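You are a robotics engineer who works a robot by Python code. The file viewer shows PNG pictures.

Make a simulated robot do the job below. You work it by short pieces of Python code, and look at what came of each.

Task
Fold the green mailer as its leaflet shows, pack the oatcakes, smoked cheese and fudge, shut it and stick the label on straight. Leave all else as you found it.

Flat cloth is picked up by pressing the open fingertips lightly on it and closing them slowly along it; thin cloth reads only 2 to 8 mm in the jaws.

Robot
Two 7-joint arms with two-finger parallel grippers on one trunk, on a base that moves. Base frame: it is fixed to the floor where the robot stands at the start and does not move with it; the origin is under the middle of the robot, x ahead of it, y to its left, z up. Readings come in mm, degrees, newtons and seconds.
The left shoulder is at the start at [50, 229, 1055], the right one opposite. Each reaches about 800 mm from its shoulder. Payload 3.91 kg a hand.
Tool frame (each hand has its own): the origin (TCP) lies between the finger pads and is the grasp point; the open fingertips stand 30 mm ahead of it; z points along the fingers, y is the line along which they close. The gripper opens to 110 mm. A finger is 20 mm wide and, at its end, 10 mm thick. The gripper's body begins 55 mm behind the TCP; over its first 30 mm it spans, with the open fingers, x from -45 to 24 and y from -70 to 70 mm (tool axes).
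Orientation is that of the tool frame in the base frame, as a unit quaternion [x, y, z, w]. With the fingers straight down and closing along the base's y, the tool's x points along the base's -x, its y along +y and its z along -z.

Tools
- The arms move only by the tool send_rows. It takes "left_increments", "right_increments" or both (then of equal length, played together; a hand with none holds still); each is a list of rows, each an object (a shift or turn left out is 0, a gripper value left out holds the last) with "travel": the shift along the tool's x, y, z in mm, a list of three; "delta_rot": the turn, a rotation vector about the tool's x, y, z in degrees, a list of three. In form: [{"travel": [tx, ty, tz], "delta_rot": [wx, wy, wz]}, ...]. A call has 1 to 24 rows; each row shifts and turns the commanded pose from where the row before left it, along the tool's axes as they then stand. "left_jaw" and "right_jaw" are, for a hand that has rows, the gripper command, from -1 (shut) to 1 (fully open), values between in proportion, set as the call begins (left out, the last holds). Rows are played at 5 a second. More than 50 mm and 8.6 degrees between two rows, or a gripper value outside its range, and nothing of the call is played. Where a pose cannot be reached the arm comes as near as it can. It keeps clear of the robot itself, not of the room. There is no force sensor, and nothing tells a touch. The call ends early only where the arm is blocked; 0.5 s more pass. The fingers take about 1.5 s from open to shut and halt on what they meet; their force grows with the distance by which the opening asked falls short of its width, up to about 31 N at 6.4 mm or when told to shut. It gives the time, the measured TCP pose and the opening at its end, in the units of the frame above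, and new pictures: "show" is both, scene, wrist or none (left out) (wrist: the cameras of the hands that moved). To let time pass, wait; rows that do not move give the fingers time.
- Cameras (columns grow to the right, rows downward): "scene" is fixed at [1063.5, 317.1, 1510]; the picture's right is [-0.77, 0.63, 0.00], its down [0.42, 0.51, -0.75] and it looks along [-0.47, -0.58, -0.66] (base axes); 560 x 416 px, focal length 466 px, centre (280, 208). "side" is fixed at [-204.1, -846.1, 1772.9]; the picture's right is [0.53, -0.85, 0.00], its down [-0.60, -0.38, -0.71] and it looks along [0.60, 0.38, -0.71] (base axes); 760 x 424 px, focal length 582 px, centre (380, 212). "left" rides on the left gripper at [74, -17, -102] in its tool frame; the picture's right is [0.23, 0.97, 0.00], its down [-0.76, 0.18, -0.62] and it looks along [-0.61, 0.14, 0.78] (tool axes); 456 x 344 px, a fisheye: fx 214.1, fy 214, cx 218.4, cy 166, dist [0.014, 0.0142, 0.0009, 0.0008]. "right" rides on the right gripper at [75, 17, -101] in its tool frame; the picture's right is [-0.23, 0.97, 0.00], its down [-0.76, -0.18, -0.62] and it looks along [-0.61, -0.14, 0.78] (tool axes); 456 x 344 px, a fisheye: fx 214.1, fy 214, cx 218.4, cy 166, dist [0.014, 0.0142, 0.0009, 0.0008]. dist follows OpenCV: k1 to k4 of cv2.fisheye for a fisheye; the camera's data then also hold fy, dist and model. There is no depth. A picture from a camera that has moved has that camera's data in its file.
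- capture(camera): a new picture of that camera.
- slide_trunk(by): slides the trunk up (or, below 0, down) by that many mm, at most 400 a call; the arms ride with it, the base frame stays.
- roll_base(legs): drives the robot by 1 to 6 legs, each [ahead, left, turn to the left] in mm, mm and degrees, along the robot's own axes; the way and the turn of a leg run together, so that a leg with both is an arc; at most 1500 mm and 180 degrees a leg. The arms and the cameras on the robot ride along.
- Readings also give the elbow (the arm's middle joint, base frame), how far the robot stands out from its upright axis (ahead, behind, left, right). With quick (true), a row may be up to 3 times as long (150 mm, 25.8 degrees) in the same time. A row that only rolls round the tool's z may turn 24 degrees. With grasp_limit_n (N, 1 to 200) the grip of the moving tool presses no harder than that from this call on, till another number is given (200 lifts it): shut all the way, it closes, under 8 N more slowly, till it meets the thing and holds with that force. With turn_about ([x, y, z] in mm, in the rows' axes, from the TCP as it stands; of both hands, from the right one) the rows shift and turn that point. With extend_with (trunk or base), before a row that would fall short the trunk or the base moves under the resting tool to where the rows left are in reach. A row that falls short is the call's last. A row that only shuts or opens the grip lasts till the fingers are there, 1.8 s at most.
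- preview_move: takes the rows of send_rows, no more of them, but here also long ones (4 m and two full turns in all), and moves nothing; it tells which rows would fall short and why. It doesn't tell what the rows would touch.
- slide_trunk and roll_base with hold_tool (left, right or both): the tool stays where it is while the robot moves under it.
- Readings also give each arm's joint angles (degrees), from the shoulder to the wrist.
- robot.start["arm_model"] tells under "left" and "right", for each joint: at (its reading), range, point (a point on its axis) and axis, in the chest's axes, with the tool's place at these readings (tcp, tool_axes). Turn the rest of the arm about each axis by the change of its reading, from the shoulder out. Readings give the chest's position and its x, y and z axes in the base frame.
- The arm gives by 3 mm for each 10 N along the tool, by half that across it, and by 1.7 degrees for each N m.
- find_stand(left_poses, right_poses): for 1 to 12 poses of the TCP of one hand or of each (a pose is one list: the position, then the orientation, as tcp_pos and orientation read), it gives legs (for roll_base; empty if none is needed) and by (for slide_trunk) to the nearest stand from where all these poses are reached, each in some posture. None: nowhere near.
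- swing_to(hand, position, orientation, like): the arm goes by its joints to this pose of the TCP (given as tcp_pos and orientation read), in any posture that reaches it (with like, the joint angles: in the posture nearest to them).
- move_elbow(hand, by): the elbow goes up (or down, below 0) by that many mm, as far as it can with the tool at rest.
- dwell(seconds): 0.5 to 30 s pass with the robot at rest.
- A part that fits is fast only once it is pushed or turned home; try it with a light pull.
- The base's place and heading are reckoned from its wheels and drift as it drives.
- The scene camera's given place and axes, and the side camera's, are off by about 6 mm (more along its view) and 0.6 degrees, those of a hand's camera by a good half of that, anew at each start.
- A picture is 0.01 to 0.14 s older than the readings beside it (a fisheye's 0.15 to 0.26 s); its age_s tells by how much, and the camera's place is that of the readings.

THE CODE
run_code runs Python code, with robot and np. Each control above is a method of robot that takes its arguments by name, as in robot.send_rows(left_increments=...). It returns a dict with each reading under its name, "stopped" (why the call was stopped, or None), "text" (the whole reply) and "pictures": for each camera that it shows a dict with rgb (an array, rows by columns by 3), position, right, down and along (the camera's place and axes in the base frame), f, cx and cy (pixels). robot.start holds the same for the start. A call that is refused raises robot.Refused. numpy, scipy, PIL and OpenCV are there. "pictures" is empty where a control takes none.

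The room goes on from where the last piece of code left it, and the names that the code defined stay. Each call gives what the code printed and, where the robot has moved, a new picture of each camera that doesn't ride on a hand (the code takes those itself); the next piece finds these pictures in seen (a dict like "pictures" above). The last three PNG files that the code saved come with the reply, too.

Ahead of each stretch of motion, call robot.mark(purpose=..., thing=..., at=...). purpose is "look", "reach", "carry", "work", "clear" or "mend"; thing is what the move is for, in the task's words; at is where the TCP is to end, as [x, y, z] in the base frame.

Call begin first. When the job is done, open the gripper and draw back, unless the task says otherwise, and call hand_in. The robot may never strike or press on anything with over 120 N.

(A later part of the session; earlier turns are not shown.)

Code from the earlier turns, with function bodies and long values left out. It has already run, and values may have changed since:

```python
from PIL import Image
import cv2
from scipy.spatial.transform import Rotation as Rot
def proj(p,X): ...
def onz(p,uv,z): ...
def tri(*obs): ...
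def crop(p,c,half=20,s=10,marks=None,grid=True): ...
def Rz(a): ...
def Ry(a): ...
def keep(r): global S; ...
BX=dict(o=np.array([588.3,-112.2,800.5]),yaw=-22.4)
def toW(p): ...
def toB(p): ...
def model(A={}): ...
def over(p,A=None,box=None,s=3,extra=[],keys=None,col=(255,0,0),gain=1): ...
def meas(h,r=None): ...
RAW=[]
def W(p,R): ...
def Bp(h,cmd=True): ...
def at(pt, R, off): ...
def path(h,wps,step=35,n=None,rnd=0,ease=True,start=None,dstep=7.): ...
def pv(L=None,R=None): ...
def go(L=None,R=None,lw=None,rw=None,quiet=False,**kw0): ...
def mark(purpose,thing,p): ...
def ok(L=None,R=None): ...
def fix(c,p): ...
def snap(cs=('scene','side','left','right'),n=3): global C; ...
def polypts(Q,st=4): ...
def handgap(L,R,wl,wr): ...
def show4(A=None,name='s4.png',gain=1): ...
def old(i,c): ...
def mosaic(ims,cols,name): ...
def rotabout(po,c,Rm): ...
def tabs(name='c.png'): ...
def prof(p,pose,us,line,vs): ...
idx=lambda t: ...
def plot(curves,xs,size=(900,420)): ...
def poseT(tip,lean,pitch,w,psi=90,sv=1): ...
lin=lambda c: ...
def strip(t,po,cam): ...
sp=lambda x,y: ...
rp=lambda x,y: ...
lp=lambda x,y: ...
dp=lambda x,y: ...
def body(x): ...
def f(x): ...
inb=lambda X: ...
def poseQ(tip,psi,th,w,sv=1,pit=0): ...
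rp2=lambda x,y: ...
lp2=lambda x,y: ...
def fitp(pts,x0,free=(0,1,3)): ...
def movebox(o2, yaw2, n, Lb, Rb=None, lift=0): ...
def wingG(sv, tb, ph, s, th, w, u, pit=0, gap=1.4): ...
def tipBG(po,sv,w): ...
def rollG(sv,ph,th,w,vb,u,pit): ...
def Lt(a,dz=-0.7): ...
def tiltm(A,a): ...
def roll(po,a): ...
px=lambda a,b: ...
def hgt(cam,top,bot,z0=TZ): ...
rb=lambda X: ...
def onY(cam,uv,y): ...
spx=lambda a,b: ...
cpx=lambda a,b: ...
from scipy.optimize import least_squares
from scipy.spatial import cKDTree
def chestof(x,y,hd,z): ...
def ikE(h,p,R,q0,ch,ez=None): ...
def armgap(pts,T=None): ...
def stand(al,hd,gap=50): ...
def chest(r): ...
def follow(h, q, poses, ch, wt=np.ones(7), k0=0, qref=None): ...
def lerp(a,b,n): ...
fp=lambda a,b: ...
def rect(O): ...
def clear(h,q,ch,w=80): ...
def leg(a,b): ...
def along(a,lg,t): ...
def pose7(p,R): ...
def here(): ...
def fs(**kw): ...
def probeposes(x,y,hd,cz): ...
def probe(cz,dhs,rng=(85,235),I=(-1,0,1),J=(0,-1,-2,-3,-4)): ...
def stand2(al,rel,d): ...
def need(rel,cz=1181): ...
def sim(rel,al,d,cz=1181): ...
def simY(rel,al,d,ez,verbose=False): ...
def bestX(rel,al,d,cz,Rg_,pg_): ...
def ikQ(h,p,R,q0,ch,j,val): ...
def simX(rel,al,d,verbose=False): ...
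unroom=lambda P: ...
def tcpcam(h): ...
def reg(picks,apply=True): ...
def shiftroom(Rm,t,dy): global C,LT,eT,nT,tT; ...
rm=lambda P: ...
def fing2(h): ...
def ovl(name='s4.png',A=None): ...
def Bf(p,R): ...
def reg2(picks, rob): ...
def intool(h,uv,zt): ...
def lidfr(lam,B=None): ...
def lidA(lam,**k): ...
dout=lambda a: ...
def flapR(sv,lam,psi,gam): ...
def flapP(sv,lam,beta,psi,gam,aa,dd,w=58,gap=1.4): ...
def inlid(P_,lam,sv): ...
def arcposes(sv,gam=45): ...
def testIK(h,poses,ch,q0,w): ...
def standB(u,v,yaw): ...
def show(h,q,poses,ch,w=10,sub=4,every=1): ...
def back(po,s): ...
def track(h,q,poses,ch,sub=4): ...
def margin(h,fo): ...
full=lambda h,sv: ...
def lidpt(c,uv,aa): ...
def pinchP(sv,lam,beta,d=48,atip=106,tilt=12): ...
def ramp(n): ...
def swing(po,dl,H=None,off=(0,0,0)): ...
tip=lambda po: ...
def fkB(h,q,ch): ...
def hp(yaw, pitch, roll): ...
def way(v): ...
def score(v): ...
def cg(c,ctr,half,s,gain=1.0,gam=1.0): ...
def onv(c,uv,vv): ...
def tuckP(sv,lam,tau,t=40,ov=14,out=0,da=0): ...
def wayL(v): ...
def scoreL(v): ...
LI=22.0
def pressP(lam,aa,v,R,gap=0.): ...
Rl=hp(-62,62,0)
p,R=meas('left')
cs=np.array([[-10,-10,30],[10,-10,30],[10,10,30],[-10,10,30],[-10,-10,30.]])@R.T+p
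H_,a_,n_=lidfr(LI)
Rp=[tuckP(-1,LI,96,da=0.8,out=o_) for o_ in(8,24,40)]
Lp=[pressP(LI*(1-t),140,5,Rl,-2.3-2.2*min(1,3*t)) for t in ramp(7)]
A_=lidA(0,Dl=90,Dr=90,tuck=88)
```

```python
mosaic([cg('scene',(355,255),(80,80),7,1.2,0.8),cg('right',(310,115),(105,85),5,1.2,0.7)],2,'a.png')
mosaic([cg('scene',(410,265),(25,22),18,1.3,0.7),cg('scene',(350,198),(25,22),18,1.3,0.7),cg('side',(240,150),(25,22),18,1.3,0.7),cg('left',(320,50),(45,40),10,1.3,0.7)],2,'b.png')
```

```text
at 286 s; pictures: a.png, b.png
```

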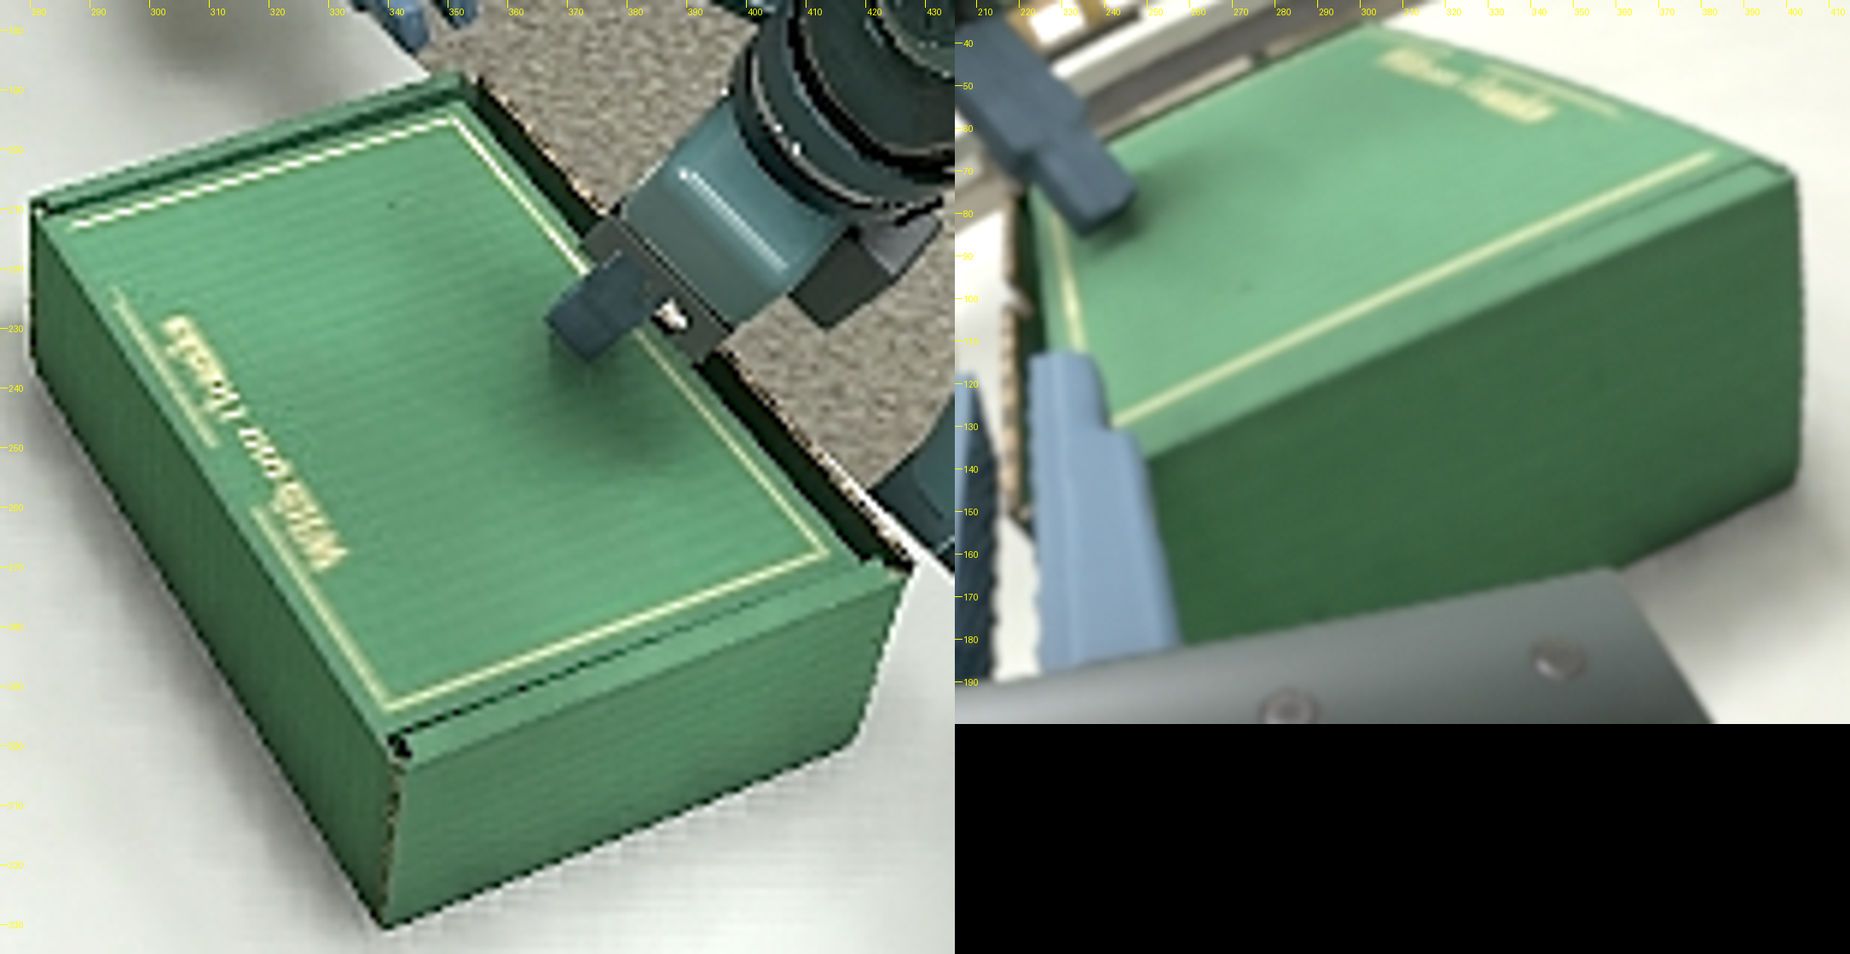

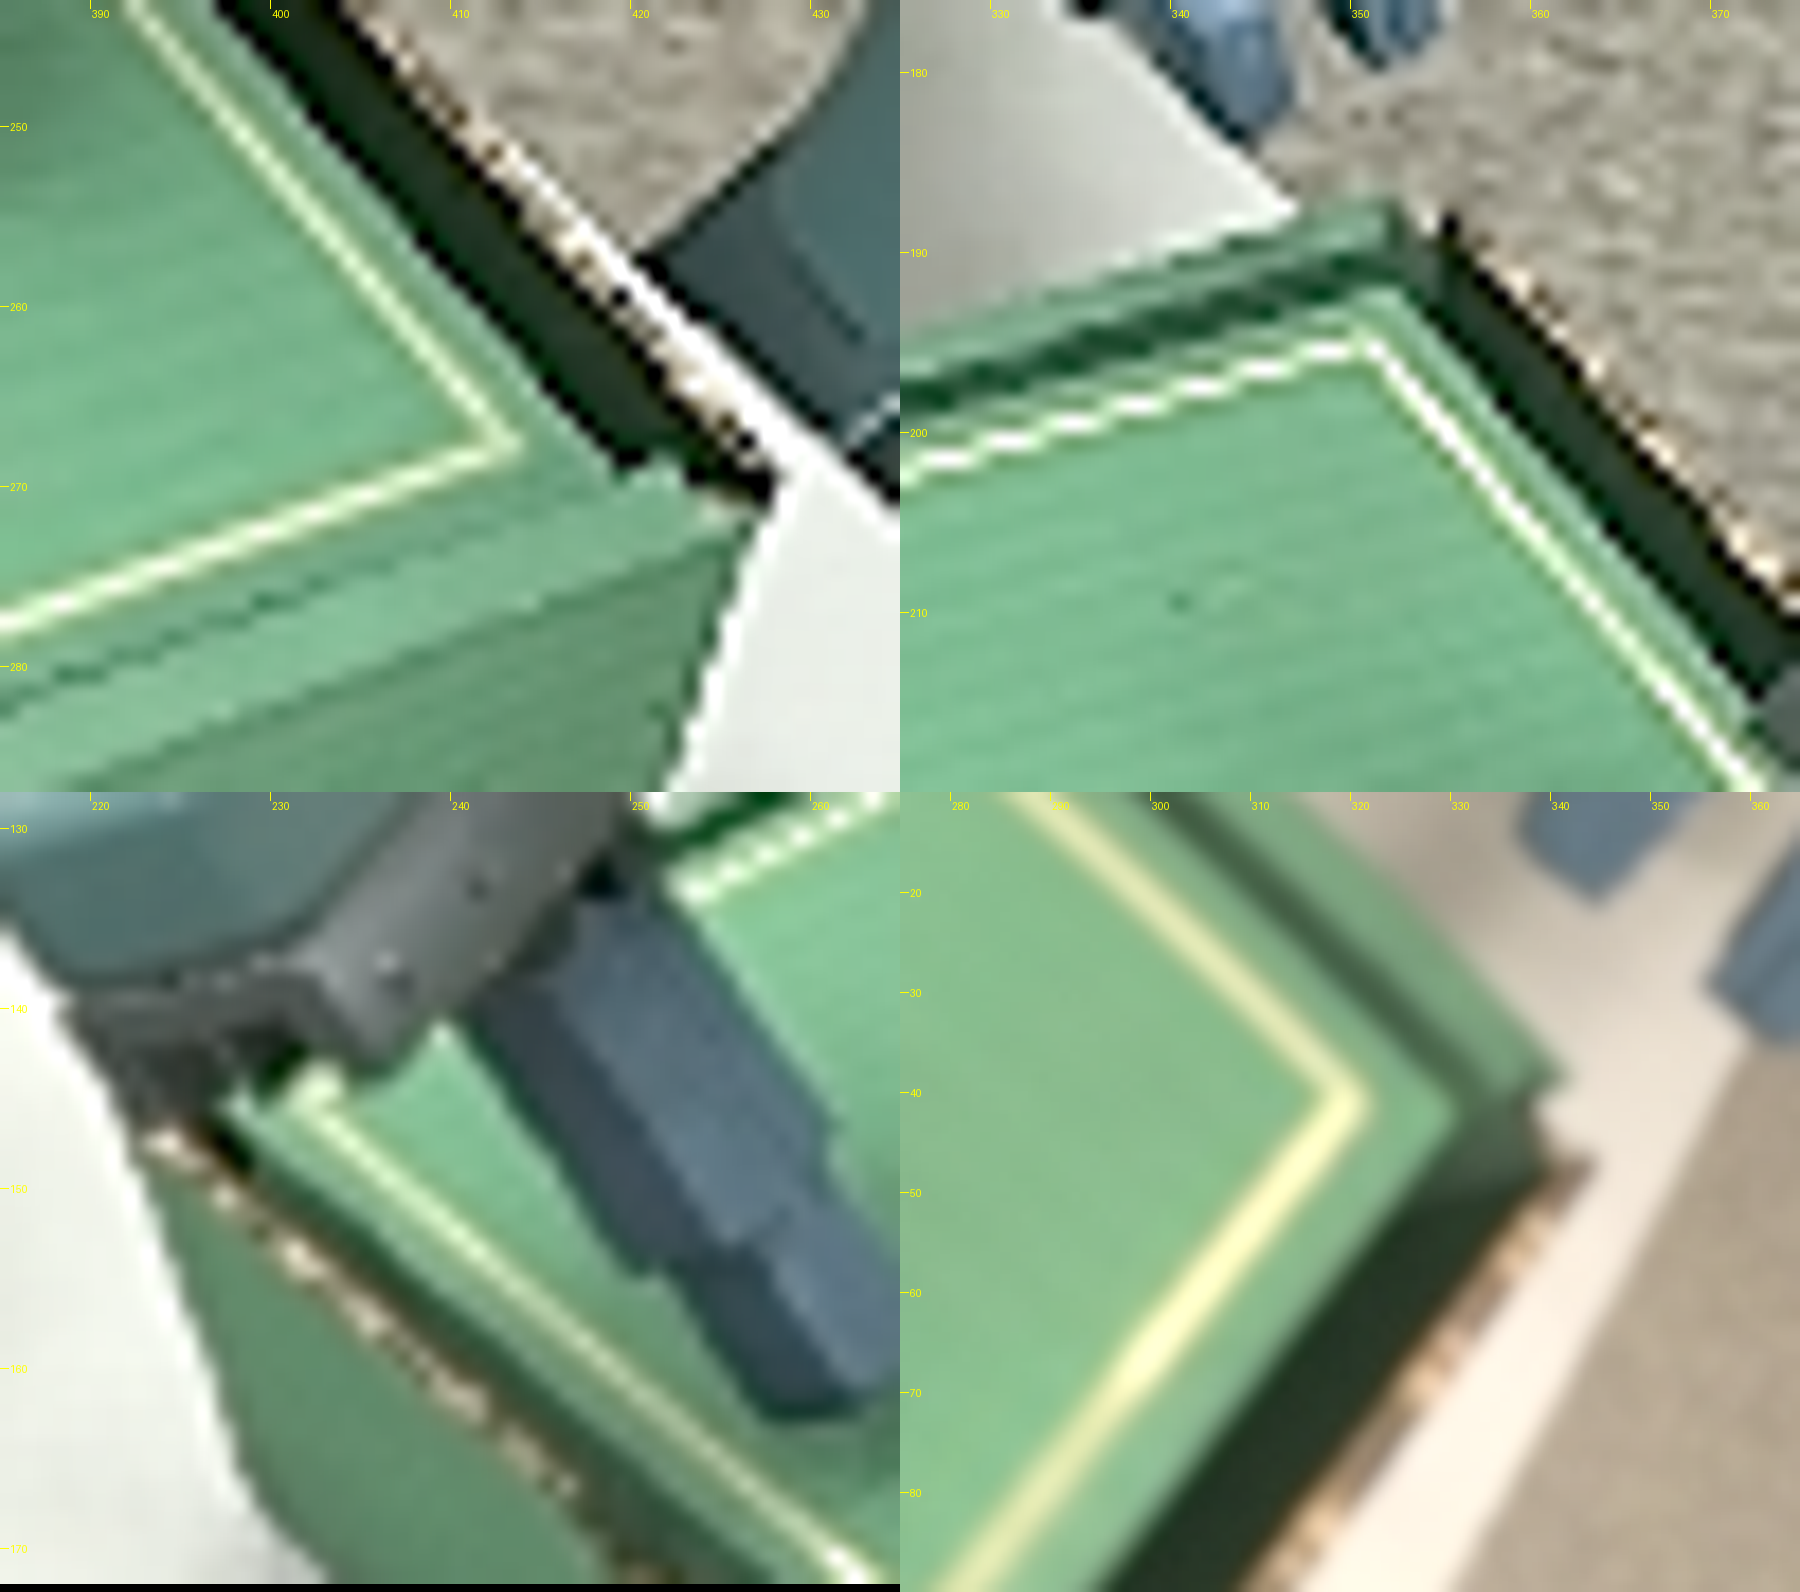

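```python
snap(('scene','side'),8)
def rectify(p,O,ex,ey,w,h,s):
    X,Y=np.meshgrid(np.arange(int(w*s))/s,np.arange(int(h*s))/s); P_=O+X[...,None]*ex+Y[...,None]*ey
    uv=proj(p,P_.reshape(-1,3)).reshape(*X.shape,2).astype(np.float32)-0.5
    return Image.fromarray(np.clip(cv2.remap(np.asarray(p['rgb'],np.float32),uv[...,0],uv[...,1],cv2.INTER_CUBIC),0,255).astype(np.uint8))
LF=rm([(582,-427,801),(727,-459,1062),(634,-865,1062),(490,-833,801)])
ex=(LF[2]-LF[1])/np.linalg.norm(LF[2]-LF[1]); ey=(LF[0]-LF[1])/np.linalg.norm(LF[0]-LF[1]); print(np.linalg.norm(LF[2]-LF[1]),np.linalg.norm(LF[0]-LF[1]))
im=rectify(C['side'],LF[1]+ey*160,ex,ey,420,145,4.3); im.save('a.png')
mosaic([cg('scene',(100,225),(50,45),10),crop(fix('right',RAW[113][0]['right']),(420,135),(36,48),10)],2,'b.png')
print([(i,list(r[0].keys()),r[1]['time']) for i,r in enumerate(RAW)][:20])
```

```text
416.51530584121394 300.28319966325114
[(0, ['scene', 'side', 'left', 'right'], 0.0), (1, ['scene', 'side', 'left', 'right'], 4.0), (2, ['scene', 'side', 'left', 'right'], 7.6), (3, ['scene', 'side', 'left', 'right'], 8.9), (4, ['scene', 'side', 'left', 'right'], 12.2), (5, ['scene', 'side', 'left', 'right'], 14.1), (6, ['scene', 'side', 'left', 'right'], 16.2), (7, ['scene', 'side', 'left', 'right'], 18.0), (8, ['scene', 'side', 'left', 'right'], 19.4), (9, ['scene', 'side', 'left', 'right'], 20.9), (10, ['scene', 'side', 'left', 'right'], 22.9), (11, ['scene', 'side', 'left', 'right'], 25.5), (12, ['scene', 'side', 'left', 'right'], 29.6), (13, ['scene', 'side', 'left', 'right'], 33.9), (14, ['right', 'scene', 'side'], 33.9), (15, ['right', 'scene', 'side'], 35.4), (16, ['right', 'scene', 'side'], 36.9), (17, ['right', 'scene', 'side'], 40.1), (18, ['right', 'scene', 'side'], 41.5), (19, ['right'], 43.4)]
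at 286 s; pictures: a.png, b.png
```

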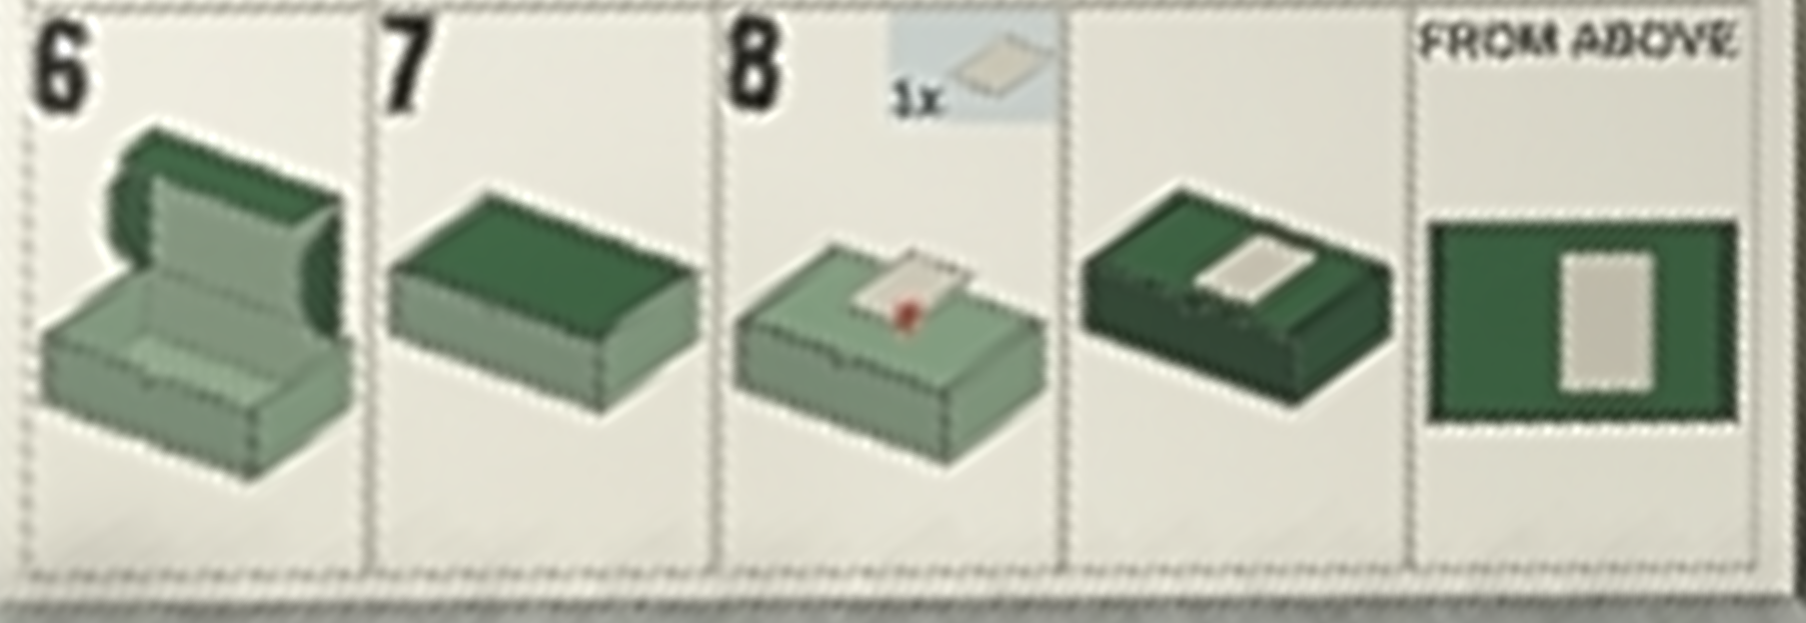

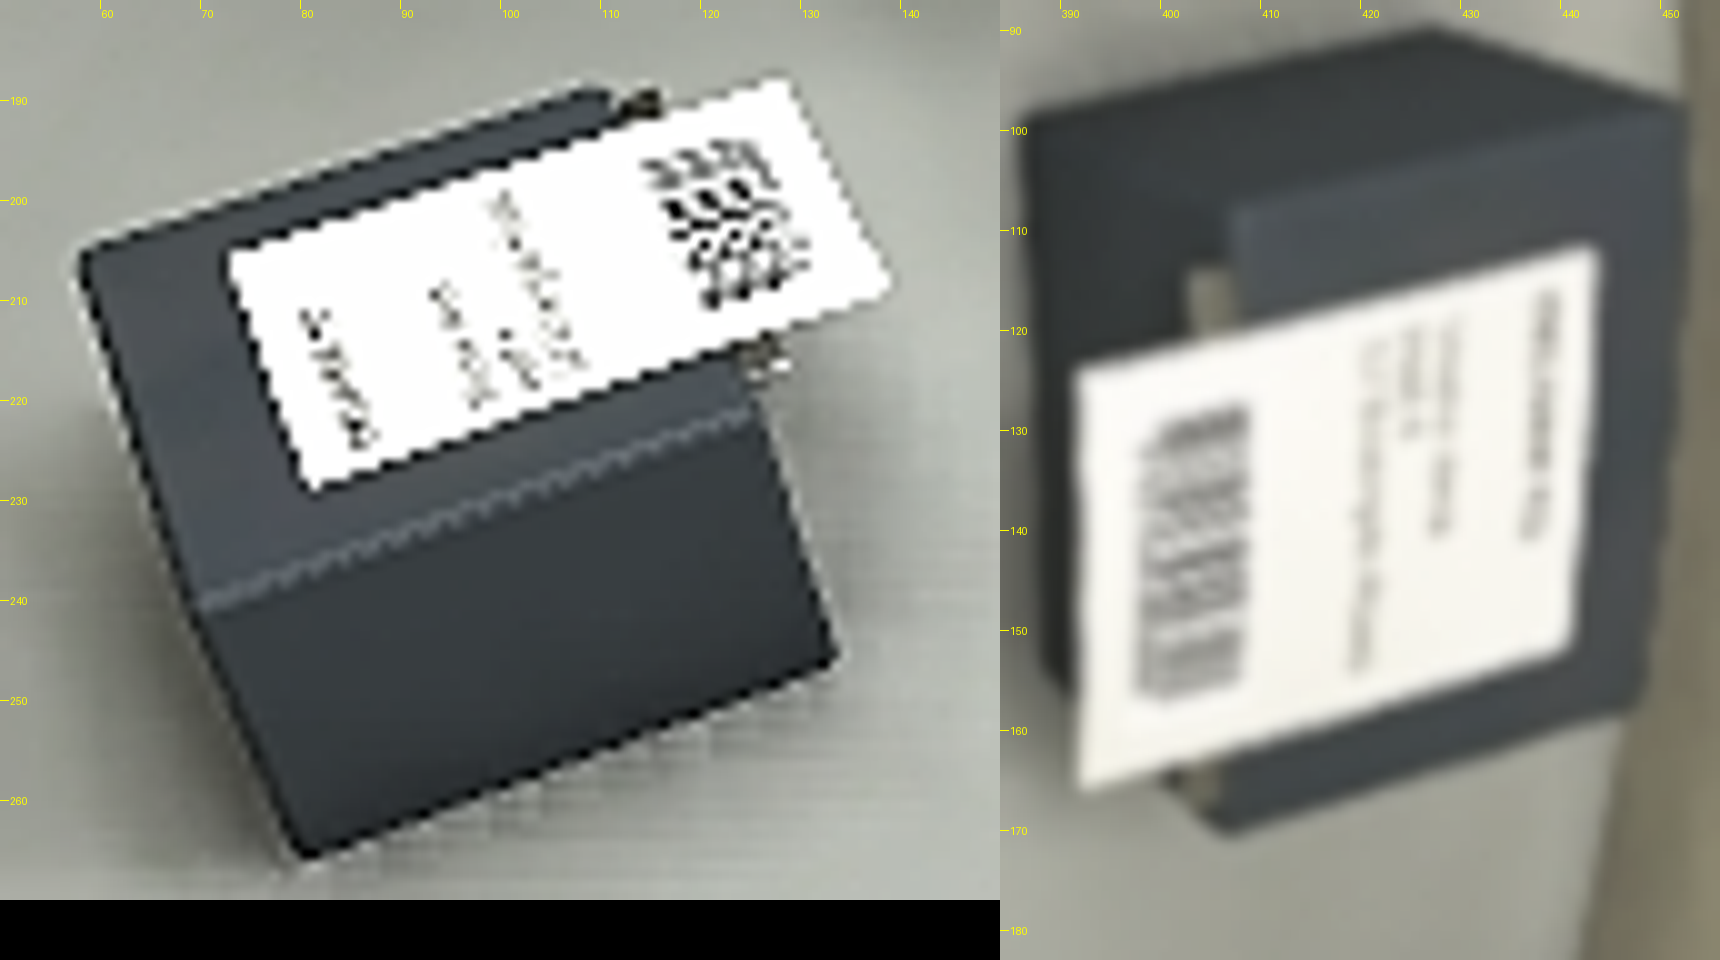

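```python
r113=old(113,'right'); sc=C['scene']
names=['lab BL','lab BR','lab FR','lab FL','top FL','top BL','top FR','foot FL','foot BL','bar L front']
U1=[(80.8,229.3),(72.7,205.2),(128.3,187.3),(139.5,208.5),(125.8,220.5),(69.8,240.5),(110.5,188.5),(133.8,245.8),(80,266),(129,216.5)]
U2=[(443.8,111.5),(441.2,151.8),(392,166.3),(391.7,124),(407.3,107.8),(452,97.5),(407,171),(386.3,98.5),(427.3,89.5),(402.7,113.7)]
PT={}
for n_,a,b in zip(names,U1,U2):
    X,e=tri((sc,a),(r113,b)); PT[n_]=toB(X); print(n_,toB(X),e)
LB_=np.array([PT[n] for n in names[:4]]); print(rect(LB_))
for z in(73,76,79):
    for cam,U in((sc,U1),(r113,U2)):
        Q_=np.array([toB(onz(cam,uv,BX['o'][2]+z)) for uv in U[:4]]); print(z,rect(Q_))
print(BX, toB(LF))
```

```text
lab BL [ 452.4 -226.6   75.5] [array([-0.5, -0.4]), array([-0.5, -0.5])]
lab BR [ 459.5 -300.4   79.3] [array([-0.3, -0.3]), array([-0.3, -0.3])]
lab FR [ 347.2 -314.4   77.8] [array([-0.2, -0.2]), array([-0.2, -0.3])]
lab FL [ 338.  -239.4   76.4] [array([-0.3, -0.2]), array([-0.3, -0.3])]
top FL [ 368.9 -216.2   75. ] [array([-0.2, -0.1]), array([-0.2, -0.1])]
top BL [ 473.9 -204.7   73.3] [array([0., 0.]), array([0., 0.])]
top FR [ 382.8 -328.5   77. ] [array([-0.6, -0.6]), array([-0.6, -0.8])]
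foot FL [ 369.7 -215.4    5.6] [array([-0.7, -0.4]), array([-0.7, -0.5])]
foot BL [ 475.9 -204.4    2.6] [array([-0., -0.]), array([-0., -0.])]
bar L front [ 361.  -225.6   74.4] [array([0., 0.]), array([0., 0.])]
(array([ 399.3, -270.2,   77.3]), np.float64(114.1), np.float64(74.9), np.float64(6.8))
73 (array([ 399.2, -274.6,   73. ]), np.float64(114.7), np.float64(78.9), np.float64(6.8))
73 (array([ 404. , -273.1,   73. ]), np.float64(116.5), np.float64(77.4), np.float64(6.5))
76 (array([ 399. , -270.8,   76. ]), np.float64(114.2), np.float64(78.6), np.float64(6.8))
76 (array([ 401.4, -271.7,   76. ]), np.float64(115.3), np.float64(76.7), np.float64(6.5))
79 (array([ 398.7, -267. ,   79. ]), np.float64(113.6), np.float64(78.2), np.float64(6.8))
79 (array([ 398.7, -270.2,   79. ]), np.float64(114.2), np.float64(75.9), np.float64(6.5))
{'o': array([612.4, -73.1, 802.3]), 'yaw': np.float64(-14.603785571132219)} [[  87.2 -336.    -1.3]
 [ 235.4 -327.   259.7]
 [ 257.2 -743.   259.7]
 [ 110.  -751.7   -1.3]]
at 286 s; pictures: none, as the robot has not moved
```

```python
LC=np.array([399.3,-269.5,76.]); LY=6.7
def labP(c,yaw,pitch,dy=-12,ov=14,vo=18,out=0):
    # hand pose holding a label whose centre is c, yawed, far end pitched down
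    Rl_=Rz(yaw)@Ry(pitch); R=Rl_@hp(dy,0,-90 if hp(0,0,-90)[1,0]>0 else 90)
    return back(at(np.asarray(c,float)+Rl_@np.array([-57+ov,vo,0]),R,(0,0,30)),out)
print(labP(LC,LY,0))
ch=chest(S); q0=np.array(S['right_joint angles'])
mm=model(lidA(0,Dl=90,Dr=90,tuck=88)); BOXT=cKDTree(toW(np.vstack([polypts(mm[k]) for k in['F','B','lid','Sl','Sr']])))
x0=here()
for name,ch_ in(('low110',(ch[0],ch[1]-[0,0,110])),('low150',(ch[0],ch[1]-[0,0,150])),('fwd70',(ch[0],ch[1]+ch[0]@[70,0,0])),('fwd100',(ch[0],ch[1]+ch[0]@[100,0,0]))):
    print(name)
    R0=Bp('right'); pk=labP(LC,LY,1)
    seq=[R0,at((-30,-175,130),hp(60,15,-30 if hp(0,0,-90)[1,0]>0 else 30),(0,0,30)),at((120,-200,125),hp(15,12,-70 if hp(0,0,-90)[1,0]>0 else 70),(0,0,30)),labP(LC+[0,0,8],LY,4,out=70),pk,labP(LC+[-60,0,25],LY,3),labP((200,-130,140),3,10),labP((0,-20,115),0,10),labP((0,-20,90),0,10)]
    P_=[seq[0]]
    for a,b in zip(seq[:-1],seq[1:]): P_+=lerp(a,b,8)
    fo=follow('right',q0,[W(*x) for x in P_],ch_)
    for f_ in fo[::8]: print('  ',np.round(f_[0]),round(f_[2],1),'elb',np.round(toB(f_[1][3])),clear('right',f_[0],ch_,20)[1:])
    print('  ',margin('right',fo))
```

```text
(array([ 324.6, -253.9,   76. ]), array([[ 0.1, -0. ,  1. ],
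       [ 1. , -0. , -0.1],
       [ 0. ,  1. ,  0. ]]))
low110
   [ 68.  70. -78. 105.  -5.  56. -82.] 0.0 elb [-332. -507.  140.] ('box', 12, 169, 'leaf', 136, 129)
   [ 79.  82. -77. 120. -39.  28. -84.] 0.0 elb [-386. -526.  176.] ('box', 58, 201, 'leaf', 174, 225)
   [  82.   61.  -83.  115. -163.   41.    3.] 0.0 elb [-283. -485.  162.] ('box', 58, 97, 'leaf', 120, 187)
   [  81.   36.  -88.   74. -164.   42.    3.] 50.8 elb [-188. -388.  141.] ('box', 48, 39, 'leaf', 57, 73)
   [  96.    9. -147.   38. -164.   29.   63.] 10.1 elb [-139. -263.  201.] ('box', 41, 43, 'leaf', 63, 56)
   [ 111.   20. -147.   69. -164.   41.   54.] 15.2 elb [-165. -318.  275.] ('box', 52, 43, 'leaf', 45, 70)
   [ 130.   11. -141.  102. -147.   65.   38.] 0.0 elb [-202. -269.  369.] ('box', 21, 44, 'leaf', 207, 271)
   [ 132.   -9. -121.  123. -124.  100.   52.] 0.0 elb [-215. -157.  381.] ('box', 22, 125, 'leaf', 364, 415)
   [ 129.  -12. -124.  122. -125.  101.   55.] 0.0 elb [-207. -144.  365.] ('box', 1, 116, 'leaf', 359, 406)
   (array([37., 11.,  0., 21.,  0., 14., 86.]), np.float64(50.8))
low150
   [ 72.  71. -77. 107.  -5.  55. -76.] 0.0 elb [-334. -510.  112.] ('box', 12, 169, 'leaf', 136, 129)
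   [ 85.  81. -76. 119. -43.  32. -75.] 0.0 elb [-383. -526.  143.] ('box', 58, 201, 'leaf', 174, 225)
   [  89.   61.  -84.  115. -154.   42.   -2.] 0.0 elb [-281. -485.  143.] ('box', 58, 97, 'leaf', 120, 187)
   [  88.   36.  -94.   74. -164.   42.    2.] 35.3 elb [-186. -391.  134.] ('box', 52, 42, 'leaf', 52, 68)
   [ 101.   11. -147.   41. -164.   27.   58.] 8.3 elb [-143. -273.  188.] ('box', 47, 49, 'leaf', 57, 48)
   [ 116.   21. -147.   70. -164.   38.   49.] 15.0 elb [-175. -325.  255.] ('box', 55, 49, 'leaf', 40, 62)
   [ 136.   11. -141.  102. -142.   61.   34.] 0.0 elb [-221. -269.  352.] ('box', 21, 44, 'leaf', 207, 271)
   [ 142.   -8. -120.  123. -118.   94.   49.] 0.0 elb [-251. -163.  378.] ('box', 22, 125, 'leaf', 364, 441)
   [ 139.  -11. -122.  123. -120.   95.   53.] 0.0 elb [-241. -149.  365.] ('box', 1, 116, 'leaf', 359, 431)
   (array([28., 12.,  0., 21.,  0., 20., 94.]), np.float64(35.3))
fwd70
   [  50.   74.  -82.  110.   -3.   54. -104.] 0.0 elb [-296. -515.  228.] ('box', 12, 169, 'leaf', 136, 129)
   [  52.   90.  -76.  130.   -8.   18. -133.] 0.0 elb [-361. -533.  286.] ('box', 58, 201, 'leaf', 174, 225)
   [ 104.   60. -133.  125.  -22.  -50. -132.] 0.0 elb [-212. -485.  321.] ('box', 58, 97, 'leaf', 120, 187)
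   [  93.   34. -132.   84.  -16.  -58. -136.] 0.0 elb [-111. -384.  294.] ('box', 55, 46, 'leaf', 49, 63)
   [  85.   23. -129.   57.  -21.  -47. -127.] 0.0 elb [ -89. -334.  255.] ('box', 59, 61, 'leaf', 45, 35)
   [  94.   34. -131.   82.  -16.  -56. -136.] 0.0 elb [-112. -385.  297.] ('box', 63, 54, 'leaf', 42, 55)
   [ 101.   24. -123.  114.    9.  -90. -151.] 0.0 elb [ -91. -337.  336.] ('box', 21, 44, 'leaf', 207, 249)
   [ 110.  -21. -126.  124.   52. -115. -112.] 20.0 elb [-104.  -98.  378.] ('box', 8, 126, 'leaf', 369, 354)
   [ 109.  -23. -131.  122.   53. -115. -108.] 10.3 elb [-106.  -90.  371.] ('box', 1, 108, 'leaf', 350, 357)
   (array([ 57.,   0.,  13.,  13., 109.,   0.,  21.]), np.float64(35.2))
fwd100
   [  48.   78.  -82.  116.   -2.   53. -107.] 0.0 elb [-285. -522.  238.] ('box', 12, 169, 'leaf', 136, 129)
   [  52.   95.  -79.  135.    0.   18. -143.] 0.0 elb [-353. -533.  301.] ('box', 58, 201, 'leaf', 174, 225)
   [  62.   70.  -87.  131.  -17.  -47. -156.] 0.0 elb [-238. -508.  236.] ('box', 58, 97, 'leaf', 120, 187)
   [  64.   45.  -88.   92.  -26.  -54. -164.] 0.0 elb [-139. -431.  194.] ('box', 55, 46, 'leaf', 49, 63)
   [  64.   35.  -87.   68.  -35.  -43. -154.] 0.0 elb [-107. -384.  180.] ('box', 59, 61, 'leaf', 45, 35)
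   [  65.   45.  -88.   90.  -26.  -52. -164.] 0.0 elb [-137. -431.  198.] ('box', 63, 54, 'leaf', 42, 55)
   [  78.   33.  -99.  120.   -6.  -96. -172.] 0.0 elb [ -82. -375.  234.] ('box', 21, 44, 'leaf', 207, 197)
   [  57.   -3. -104.  130.  -28. -115. -172.] 104.0 elb [ -91. -188.  121.] ('box', 39, 8, 'leaf', 461, 191)
   [  51.    0. -104.  126.  -34. -115. -172.] 81.0 elb [-107. -206.   96.] ('box', 10, 18, 'leaf', 438, 184)
   (array([ 92.,  20.,  43.,   8., 129.,   0.,   0.]), np.float64(104.0))
at 286 s; pictures: none, as the robot has not moved
```

```python
RL=-90 if hp(0,0,-90)[1,0]>0 else 90   # roll with the camera on the left
def labP(c,yaw,pitch,dy=-12,ov=14,vo=18,out=0,side=1):
    Rl_=Rz(yaw)@Ry(pitch); R=Rl_@hp(dy,0,RL*side)
    return back(at(np.asarray(c,float)+Rl_@np.array([-57+ov,vo,0]),R,(0,0,30)),out)
def trial(du,dv,dz,dyaw,side,fam,ez,dy=-12,verbose=False):
    ch_=(Rz(dyaw)@ch[0],ch[1]+Rz(BX['yaw'])@[du,dv,dz]); k=dict(side=side,dy=dy)
    seq=[labP(LC,LY,1,**k),labP(LC+[-50,25,25],LY,3,**k),labP((200,-130,130),3,8,**k),labP((0,-20,105),0,10,**k),labP((0,-20,90),0,10,**k),labP((0,-20,90),0,10,out=35,**k)]
    q=np.array([90,25,-110,55,-150,35,40.]) if fam=='A' else np.array([80,25,-105,55,-25,-40,-140.])
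    if side<0: q[6]+=180 if q[6]<0 else -180
    q,e,pts=ikE('right',*W(*seq[0]),q,ch_,ez=BX['o'][2]+ez)
    if e>0.5: return None
    fo=track('right',q,seq,ch_,5); mg,er=margin('right',fo)
    cl=[clear('right',f_[0],ch_,20) for f_ in fo[:11:2]]
    return er,mg,np.round(q),np.round(fo[-6][0]),'leaf',min(c[5] for c in cl),min(c[6] for c in cl),'box',min(c[3] for c in cl)
for du,dv,dz,dyaw in[(0,0,-120,0),(0,0,-190,0),(45,0,0,0),(45,60,0,0),(30,40,-80,0)]:
    for fam,side in(('A',1),('B',1),('B',-1)):
        for ez in(170,240):
            r=trial(du,dv,dz,dyaw,side,fam,ez+dz*0.3)
            if r and r[0]<30: print((du,dv,dz),fam,side,ez,*r)
```

```text
(0, 0, -120) B 1 240 0.2 [ 38.  11.   0.  19. 105.   8.  32.] [  96.   12. -146.   38.   -3.  -28. -122.] [ 129.  -10. -122.  122.   54. -102. -127.] leaf 45 35 box 5
(0, 0, -120) B -1 240 0.2 [ 38.  11.   0.  19. 105.   8. 114.] [  96.   12. -146.   38.   -3.  -28.   58.] [ 129.  -10. -122.  122.   54. -102.   53.] leaf 10 35 box 5
(0, 0, -190) B 1 170 5.1 [ 44.  22.  35.  19. 109.   0.   0.] [  93.   21. -104.   43.   -1.  -26. -166.] [ 119.    3. -103.  122.   45. -115. -150.] leaf 45 35 box 5
(0, 0, -190) B 1 240 0.3 [21. 14.  0. 19. 94. 22. 26.] [ 105.   13. -146.   43.    6.  -25. -131.] [ 147.   -8. -120.  122.   65.  -89. -132.] leaf 45 35 box 5
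(0, 0, -190) B -1 170 13.0 [ 44.  22.  40.  19. 109.   0. 134.] [  93.   21. -104.   43.   -1.  -26.   14.] [ 119.    3. -103.  122.   45. -115.   30.] leaf 10 35 box 5
(0, 0, -190) B -1 240 0.3 [ 21.  14.   0.  19.  94.  22. 122.] [ 105.   13. -146.   43.    6.  -25.   49.] [ 147.   -8. -120.  122.   65.  -89.   48.] leaf 10 35 box 5
(45, 0, 0) B -1 170 20.4 [ 96.  27.  57.  22. 107.   0. 141.] [ 64.  23. -79.  46. -44. -31.  31.] [  37.    7.  -86.  119.  -48. -115.  -20.] leaf 10 35 box 5
(45, 60, 0) B -1 170 17.9 [ 97.  38.  56.  12. 109.   0. 133.] [ 63.  27. -76.  43. -53. -25.  39.] [  39.   19.  -87.  129.  -45. -115.  -17.] leaf 10 35 box 5
(30, 40, -80) B 1 240 14.5 [ 47.  11.  10.  10. 108.   0.  25.] [  93.   23. -134.   50.  -17.  -35. -124.] [ 117.   -5. -124.  131.   45. -115. -123.] leaf 45 35 box 5
(30, 40, -80) B -1 240 14.4 [ 47.  11.  10.  10. 108.   0. 106.] [  93.   23. -134.   50.  -17.  -35.   56.] [ 117.   -5. -124.  131.   45. -115.   57.] leaf 10 35 box 5
at 286 s; pictures: none, as the robot has not moved
```

```python
DZ=120; chL=(ch[0],ch[1]-[0,0,DZ]); KW=dict(dy=-12,vo=20)
preL=labP(LC,LY,1,out=48,**KW)
qp,e,pts=ikQ('right',*W(*preL),np.array([95,20,-128,58,-5,-38,-140.]),chL,2,-130); print(np.round(qp),e,toB(pts[3]))
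q0=np.array(S['right_joint angles']); JP=[]
for t in np.linspace(0,1,11):
    q=q0+(qp-q0)*t; po=fkB('right',q,ch); JP.append(po); print(round(t,1),np.round(tip(po)),clear('right',q,ch,30)[1:])
for dz in(0,40,80,120): print(dz,clear('right',qp,(ch[0],ch[1]-[0,0,dz]),30))
waitL=at((40,80,160),hp(-52,50,0),(0,0,30))
Lp=path('left',[(Bp('left')[0]+[0,0,35],Bp('left')[1]),waitL],step=30,rnd=15)
fo=follow('left',S['left_joint angles'],[W(*x) for x in Lp],ch); q=fo[-1][0]; print(np.round(q))
for dz in(30,60,90,120): q=follow('left',q,[W(*waitL)],(ch[0],ch[1]-[0,0,dz]))[0][0]
print(np.round(q))
show('left',q,[waitL]+[pressP(0,aa,v,hp(-52,55,0),g) for aa,v,g in((35,-20,20),(35,-20,-4),(125,-20,-4),(125,-50,-4),(30,-50,-4))],chL)
```

```text
[  99.   25. -130.   63.   -7.  -41. -138.] 1.7679931505155416e-13 [-161.7 -341.1  208. ]
0.0 [ -77. -136.  100.] ('box', 11, 169, 'leaf', 137, 130)
0.1 [ -31. -124.   75.] ('box', 2, 154, 'leaf', 112, 113)
0.2 [  14. -118.   51.] ('box', 1, 138, 'leaf', 92, 97)
0.3 [  58. -118.   31.] ('box', 1, 124, 'leaf', 76, 85)
0.4 [ 102. -125.   18.] ('box', 1, 110, 'leaf', 66, 76)
0.5 [ 145. -138.   14.] ('box', 23, 97, 'leaf', 58, 70)
0.6 [ 187. -157.   21.] ('box', 28, 87, 'leaf', 54, 67)
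0.7 [ 226. -180.   42.] ('box', 46, 81, 'leaf', 53, 67)
0.8 [ 261. -205.   79.] ('box', 65, 80, 'leaf', 53, 69)
0.9 [ 289. -230.  131.] ('box', 93, 86, 'leaf', 48, 73)
1.0 [ 306. -250.  198.] ('box', 108, 99, 'leaf', 41, 79)
0 (array([ 818., -382., 1000.]), 'box', 108, 99, 'leaf', 41, 79)
40 (array([ 818., -382.,  960.]), 'box', 80, 71, 'leaf', 45, 67)
80 (array([ 818., -382.,  920.]), 'box', 58, 51, 'leaf', 48, 57)
120 (array([ 818., -382.,  880.]), 'box', 49, 42, 'leaf', 49, 49)
[ 105.   45. -103.  106.  -87.   46.   11.]
[115.  43. -95.  99. -74.  59.   6.]
   left [115.  43. -95.  99. -74.  59.   6.] 0.0 D 427 elbow [-222.  430.  275.] ('leaf', 417, 529)
   left [112.  23. -99.  89. -79.  56.  16.] 0.0 D 463 elbow [-168.  337.  279.] ('leaf', 305, 406)
   left [ 110.   23. -101.   91.  -81.   53.   17.] 0.0 D 458 elbow [-165.  338.  270.] ('leaf', 302, 401)
   left [ 116.   28. -102.  111.  -88.   52.   36.] 0.0 D 377 elbow [-186.  363.  294.] ('leaf', 332, 444)
   left [ 116.   23. -102.  108.  -89.   52.   38.] 0.0 D 391 elbow [-175.  335.  298.] ('leaf', 306, 421)
   left [ 110.   18. -101.   86.  -81.   53.   18.] 0.0 D 474 elbow [-157.  310.  271.] ('leaf', 272, 372)
at 286 s; pictures: none, as the robot has not moved
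```

```python
def shaped(qa,qb,tips,ch):
    out=[];q=qa.copy(); n=len(tips)
    for i,(t,T_) in enumerate(tips):
        q=q.copy(); qq=qa+(qb-qa)*t; q[[2,4,5,6]]=qq[[2,4,5,6]]
        def f(y):
            q2=q.copy(); q2[[0,1,3]]=y; return tip(fkB('right',q2,ch))-T_
        q[[0,1,3]]=least_squares(f,q[[0,1,3]]).x; out.append((fkB('right',q,ch),q.copy()))
    return out
up=lambda po,dz=DZ:(po[0]+[0,0,dz],po[1])
R0=Bp('right'); q0=np.array(S['right_joint angles'])
qp,e,pts=ikQ('right',*W(*up(preL)),np.array([95,20,-118,58,-5,-38,-140.]),ch,2,-118)
N=15; ts=ramp(N); a,b=tip(R0),tip(up(preL)); c1=a+[10,-55,55]; c2=b+[-130,25,5]
tips=[(t,(1-t)**3*a+3*t*(1-t)**2*c1+3*t*t*(1-t)*c2+t**3*b) for t in ts]
SH=shaped(q0,qp,tips,ch)
Ra=Rot.from_matrix(R0[1]@fkB('right',q0,ch)[1].T).as_rotvec()
Rp=[at(T_,Rot.from_rotvec(Ra*(1-t)).as_matrix()@po[1],(0,0,30)) for (po,q),(t,T_) in zip(SH,tips)]; Rp[-1]=up(preL)
fo=follow('right',q0,[W(*x) for x in Rp],ch)
prev=R0
for (po,q),f_,r_ in zip(SH,fo,Rp):
    print(np.round(tip(r_)),round(np.linalg.norm(r_[0]-prev[0])),round(np.degrees(Rot.from_matrix(prev[1].T@r_[1]).magnitude()),1),np.round(q),np.round(f_[0]),clear('right',f_[0],ch,30)[1:]); prev=r_
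rest=[labP(LC,LY,1,**KW),labP(LC+[-50,25,25],LY,3,**KW),labP((200,-130,130),3,8,**KW),labP((0,-20,105),0,10,**KW),labP((0,-20,90),0,10,**KW),labP((0,-20,90),0,10,out=35,**KW)]
r=pv(None,Rp+[up(x) for x in rest])
```

```text
[ -74. -142.  106.] 9 4.6 [  58.   67.  -83.   99.   -5.   55. -100.] [ 56.  67. -81.  99.  -6.  56. -99.] ('box', 21, 176, 'leaf', 140, 143)
[ -65. -153.  117.] 18 9.2 [  62.   71.  -85.  104.   -5.   48. -103.] [  58.   71.  -79.  103.   -8.   49. -101.] ('box', 40, 190, 'leaf', 150, 168)
[ -50. -164.  129.] 20 9.2 [  67.   74.  -88.  107.   -6.   41. -107.] [  59.   74.  -78.  107.  -10.   42. -103.] ('box', 52, 201, 'leaf', 156, 186)
[ -30. -174.  139.] 22 9.1 [  72.   76.  -90.  109.   -6.   34. -110.] [  60.   76.  -77.  109.  -12.   35. -105.] ('box', 63, 208, 'leaf', 155, 198)
[  -5. -183.  149.] 25 9.0 [  76.   76.  -93.  110.   -6.   27. -114.] [  62.   76.  -76.  110.  -15.   28. -106.] ('box', 74, 212, 'leaf', 148, 204)
[  23. -192.  159.] 28 8.8 [  81.   75.  -96.  109.   -7.   20. -117.] [  65.   75.  -77.  109.  -21.   21. -106.] ('box', 85, 212, 'leaf', 140, 203)
[  54. -200.  167.] 31 8.7 [  85.   73.  -98.  108.   -7.   13. -121.] [  69.   73.  -80.  108.  -28.   14. -102.] ('box', 95, 210, 'leaf', 130, 197)
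[  87. -208.  175.] 32 8.7 [  88.   70. -101.  105.   -7.    6. -125.] [ 78.  70. -89. 105. -38.   7. -96.] ('box', 106, 205, 'leaf', 118, 187)
[ 122. -216.  182.] 34 8.8 [  91.   65. -104.  102.   -8.   -1. -128.] [  93.   65. -106.  102.  -45.   -2.  -90.] ('box', 119, 199, 'leaf', 102, 173)
[ 158. -223.  188.] 34 9.2 [  94.   60. -106.   98.   -8.   -8. -132.] [ 108.   57. -125.   98.  -43.  -12.  -89.] ('box', 129, 190, 'leaf', 83, 156)
[ 193. -230.  192.] 34 9.6 [  96.   55. -109.   93.   -8.  -15. -135.] [ 113.   48. -135.   92.  -35.  -21.  -94.] ('box', 126, 177, 'leaf', 65, 137)
[ 228. -236.  195.] 34 10.2 [  97.   48. -111.   86.   -9.  -22. -139.] [ 115.   38. -142.   86.  -26.  -28.  -99.] ('box', 127, 161, 'leaf', 49, 118)
[ 261. -242.  197.] 32 10.9 [  97.   41. -114.   79.   -9.  -29. -142.] [ 114.   29. -147.   79.  -17.  -34. -107.] ('box', 126, 141, 'leaf', 38, 99)
[ 292. -248.  198.] 31 11.9 [  95.   33. -117.   69.   -9.  -36. -146.] [ 109.   22. -147.   69.   -7.  -39. -119.] ('box', 125, 115, 'leaf', 38, 85)
[ 306. -250.  198.] 15 6.4 [  94.   28. -118.   63.  -10.  -40. -147.] [ 106.   18. -147.   63.   -3.  -42. -125.] ('box', 108, 99, 'leaf', 42, 79)
21 rows: right hand would fall short: row 19, 20, 21 (row 19: the arm would meet the other arm; short by 118.0 mm and 1.0 degrees; another posture of the arm reaches the last pose; with extend_with the robot looks for a place from which the rows are in reach)
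at 286 s; pictures: scene, side
```

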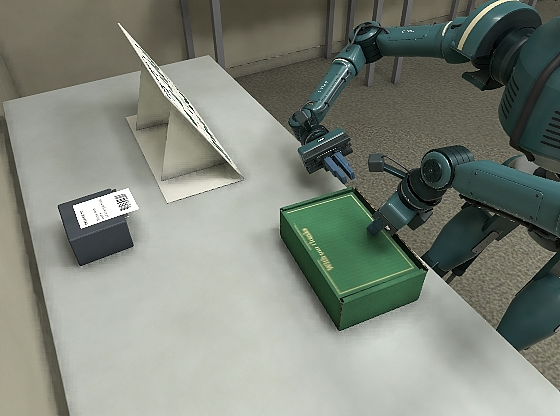

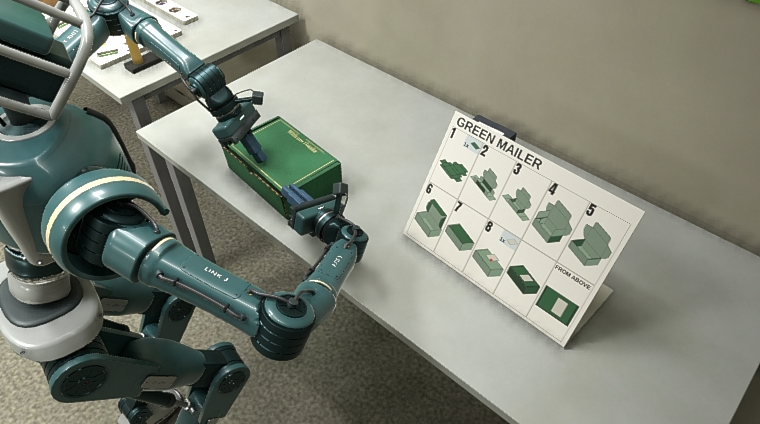

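```python
def shaped(qa,qb,tips,ch):
    out=[];q=qa.copy()
    for i,(t,T_) in enumerate(tips):
        q=q.copy(); qq=qa+(qb-qa)*t; qq[2]=qa[2]+(qb[2]-qa[2])*t**1.8; q[[2,4,5,6]]=qq[[2,4,5,6]]
        def f(y):
            q2=q.copy(); q2[[0,1,3]]=y; return tip(fkB('right',q2,ch))-T_
        q[[0,1,3]]=least_squares(f,q[[0,1,3]]).x; out.append((fkB('right',q,ch),q.copy()))
    return out
N=40; ts=np.linspace(0,1,N+1)[1:]; c1=a+[10,-55,55]; c2=b+[-130,45,0]
tips=[(t,(1-t)**3*a+3*t*(1-t)**2*c1+3*t*t*(1-t)*c2+t**3*b) for t in ts]
SH=shaped(q0,qp,tips,ch)
WP=[at(T_,Rot.from_rotvec(Ra*(1-t)).as_matrix()@po[1],(0,0,30)) for (po,q),(t,T_) in zip(SH,tips)]; WP[-1]=up(preL)
Rp=path('right',WP,step=40,dstep=8.2)
fo=follow('right',q0,[W(*x) for x in Rp],ch)
for f_,r_ in list(zip(fo,Rp))[::2]+[(fo[-1],Rp[-1])]: print(np.round(tip(r_)),np.round(f_[0]),clear('right',f_[0],ch,30)[1:])
Lp=path('left',[(Bp('left')[0]+[0,0,35],Bp('left')[1]),waitL],step=22,rnd=15)
print(len(Lp),len(Rp),handgap(Lp,Rp,0,26))
assert ok(Lp,Rp)
```

```text
[ -74. -141.  105.] [ 56.  66. -81.  98.  -5.  56. -99.] ('box', 20, 175, 'leaf', 139, 142)
[ -55. -159.  125.] [  57.   73.  -78.  106.   -8.   44. -104.] ('box', 47, 196, 'leaf', 154, 180)
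[ -18. -175.  143.] [  59.   75.  -76.  109.  -11.   31. -108.] ('box', 65, 205, 'leaf', 151, 199)
[  33. -189.  160.] [  64.   73.  -76.  109.  -18.   18. -109.] ('box', 83, 204, 'leaf', 135, 197)
[  95. -202.  175.] [  76.   68.  -88.  104.  -31.    5. -103.] ('box', 100, 195, 'leaf', 113, 179)
[ 158. -214.  185.] [  98.   59. -113.   98.  -34.  -10. -101.] ('box', 122, 180, 'leaf', 83, 152)
[ 215. -226.  192.] [ 107.   46. -127.   89.  -25.  -23. -108.] ('box', 120, 161, 'leaf', 56, 124)
[ 262. -237.  196.] [ 108.   34. -136.   78.  -15.  -32. -117.] ('box', 121, 137, 'leaf', 40, 99)
[ 299. -248.  197.] [ 106.   23. -142.   66.   -6.  -40. -126.] ('box', 118, 107, 'leaf', 39, 82)
[ 306. -250.  198.] [ 104.   20. -143.   63.   -4.  -41. -128.] ('box', 108, 99, 'leaf', 41, 79)
9 18 127
18 rows: every row is in reach
at 286 s; pictures: scene, side
```

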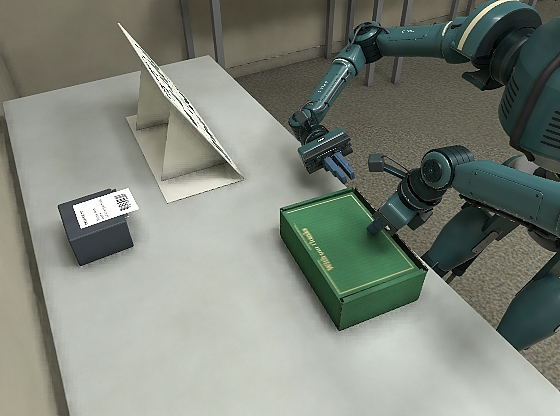

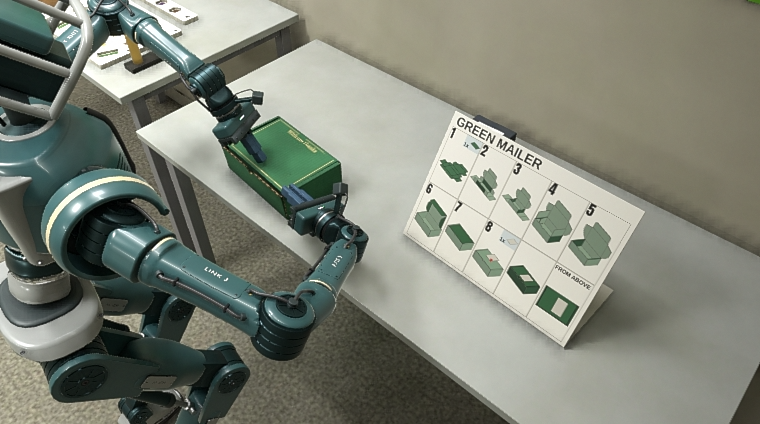

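```python
before={c:C[c] for c in C}
L0=Bp('left'); mark('clear','green mailer: lid',waitL[0])
go([(L0[0]+[0,0,8],L0[1]),(L0[0]+[0,0,22],L0[1])])
snap()
mosaic([cg('scene',(355,255),(80,80),6,1.2,0.8),cg('right',(310,115),(105,85),4,1.2,0.7)],2,'a.png')
```

```text
left at [-60.3  11.9 129.1] err [-1.3  2.2  0.3] rot [ 0.2  0.2 -0. ] w 0.0 q [ 105.   31. -106.  113.  -92.   52.   23.]
right at [ -76.8 -166.4  100. ] err [-1.2 -0.4 -0.1] rot [-0.1 -0.  -0.1] w 8.3 q [ 56.  64. -81.  96.  -5.  59. -98.]
t 287.2 stopped None chest [135.8, 59.1, 1095.8]
at 287 s; pictures: scene, side, a.png
```

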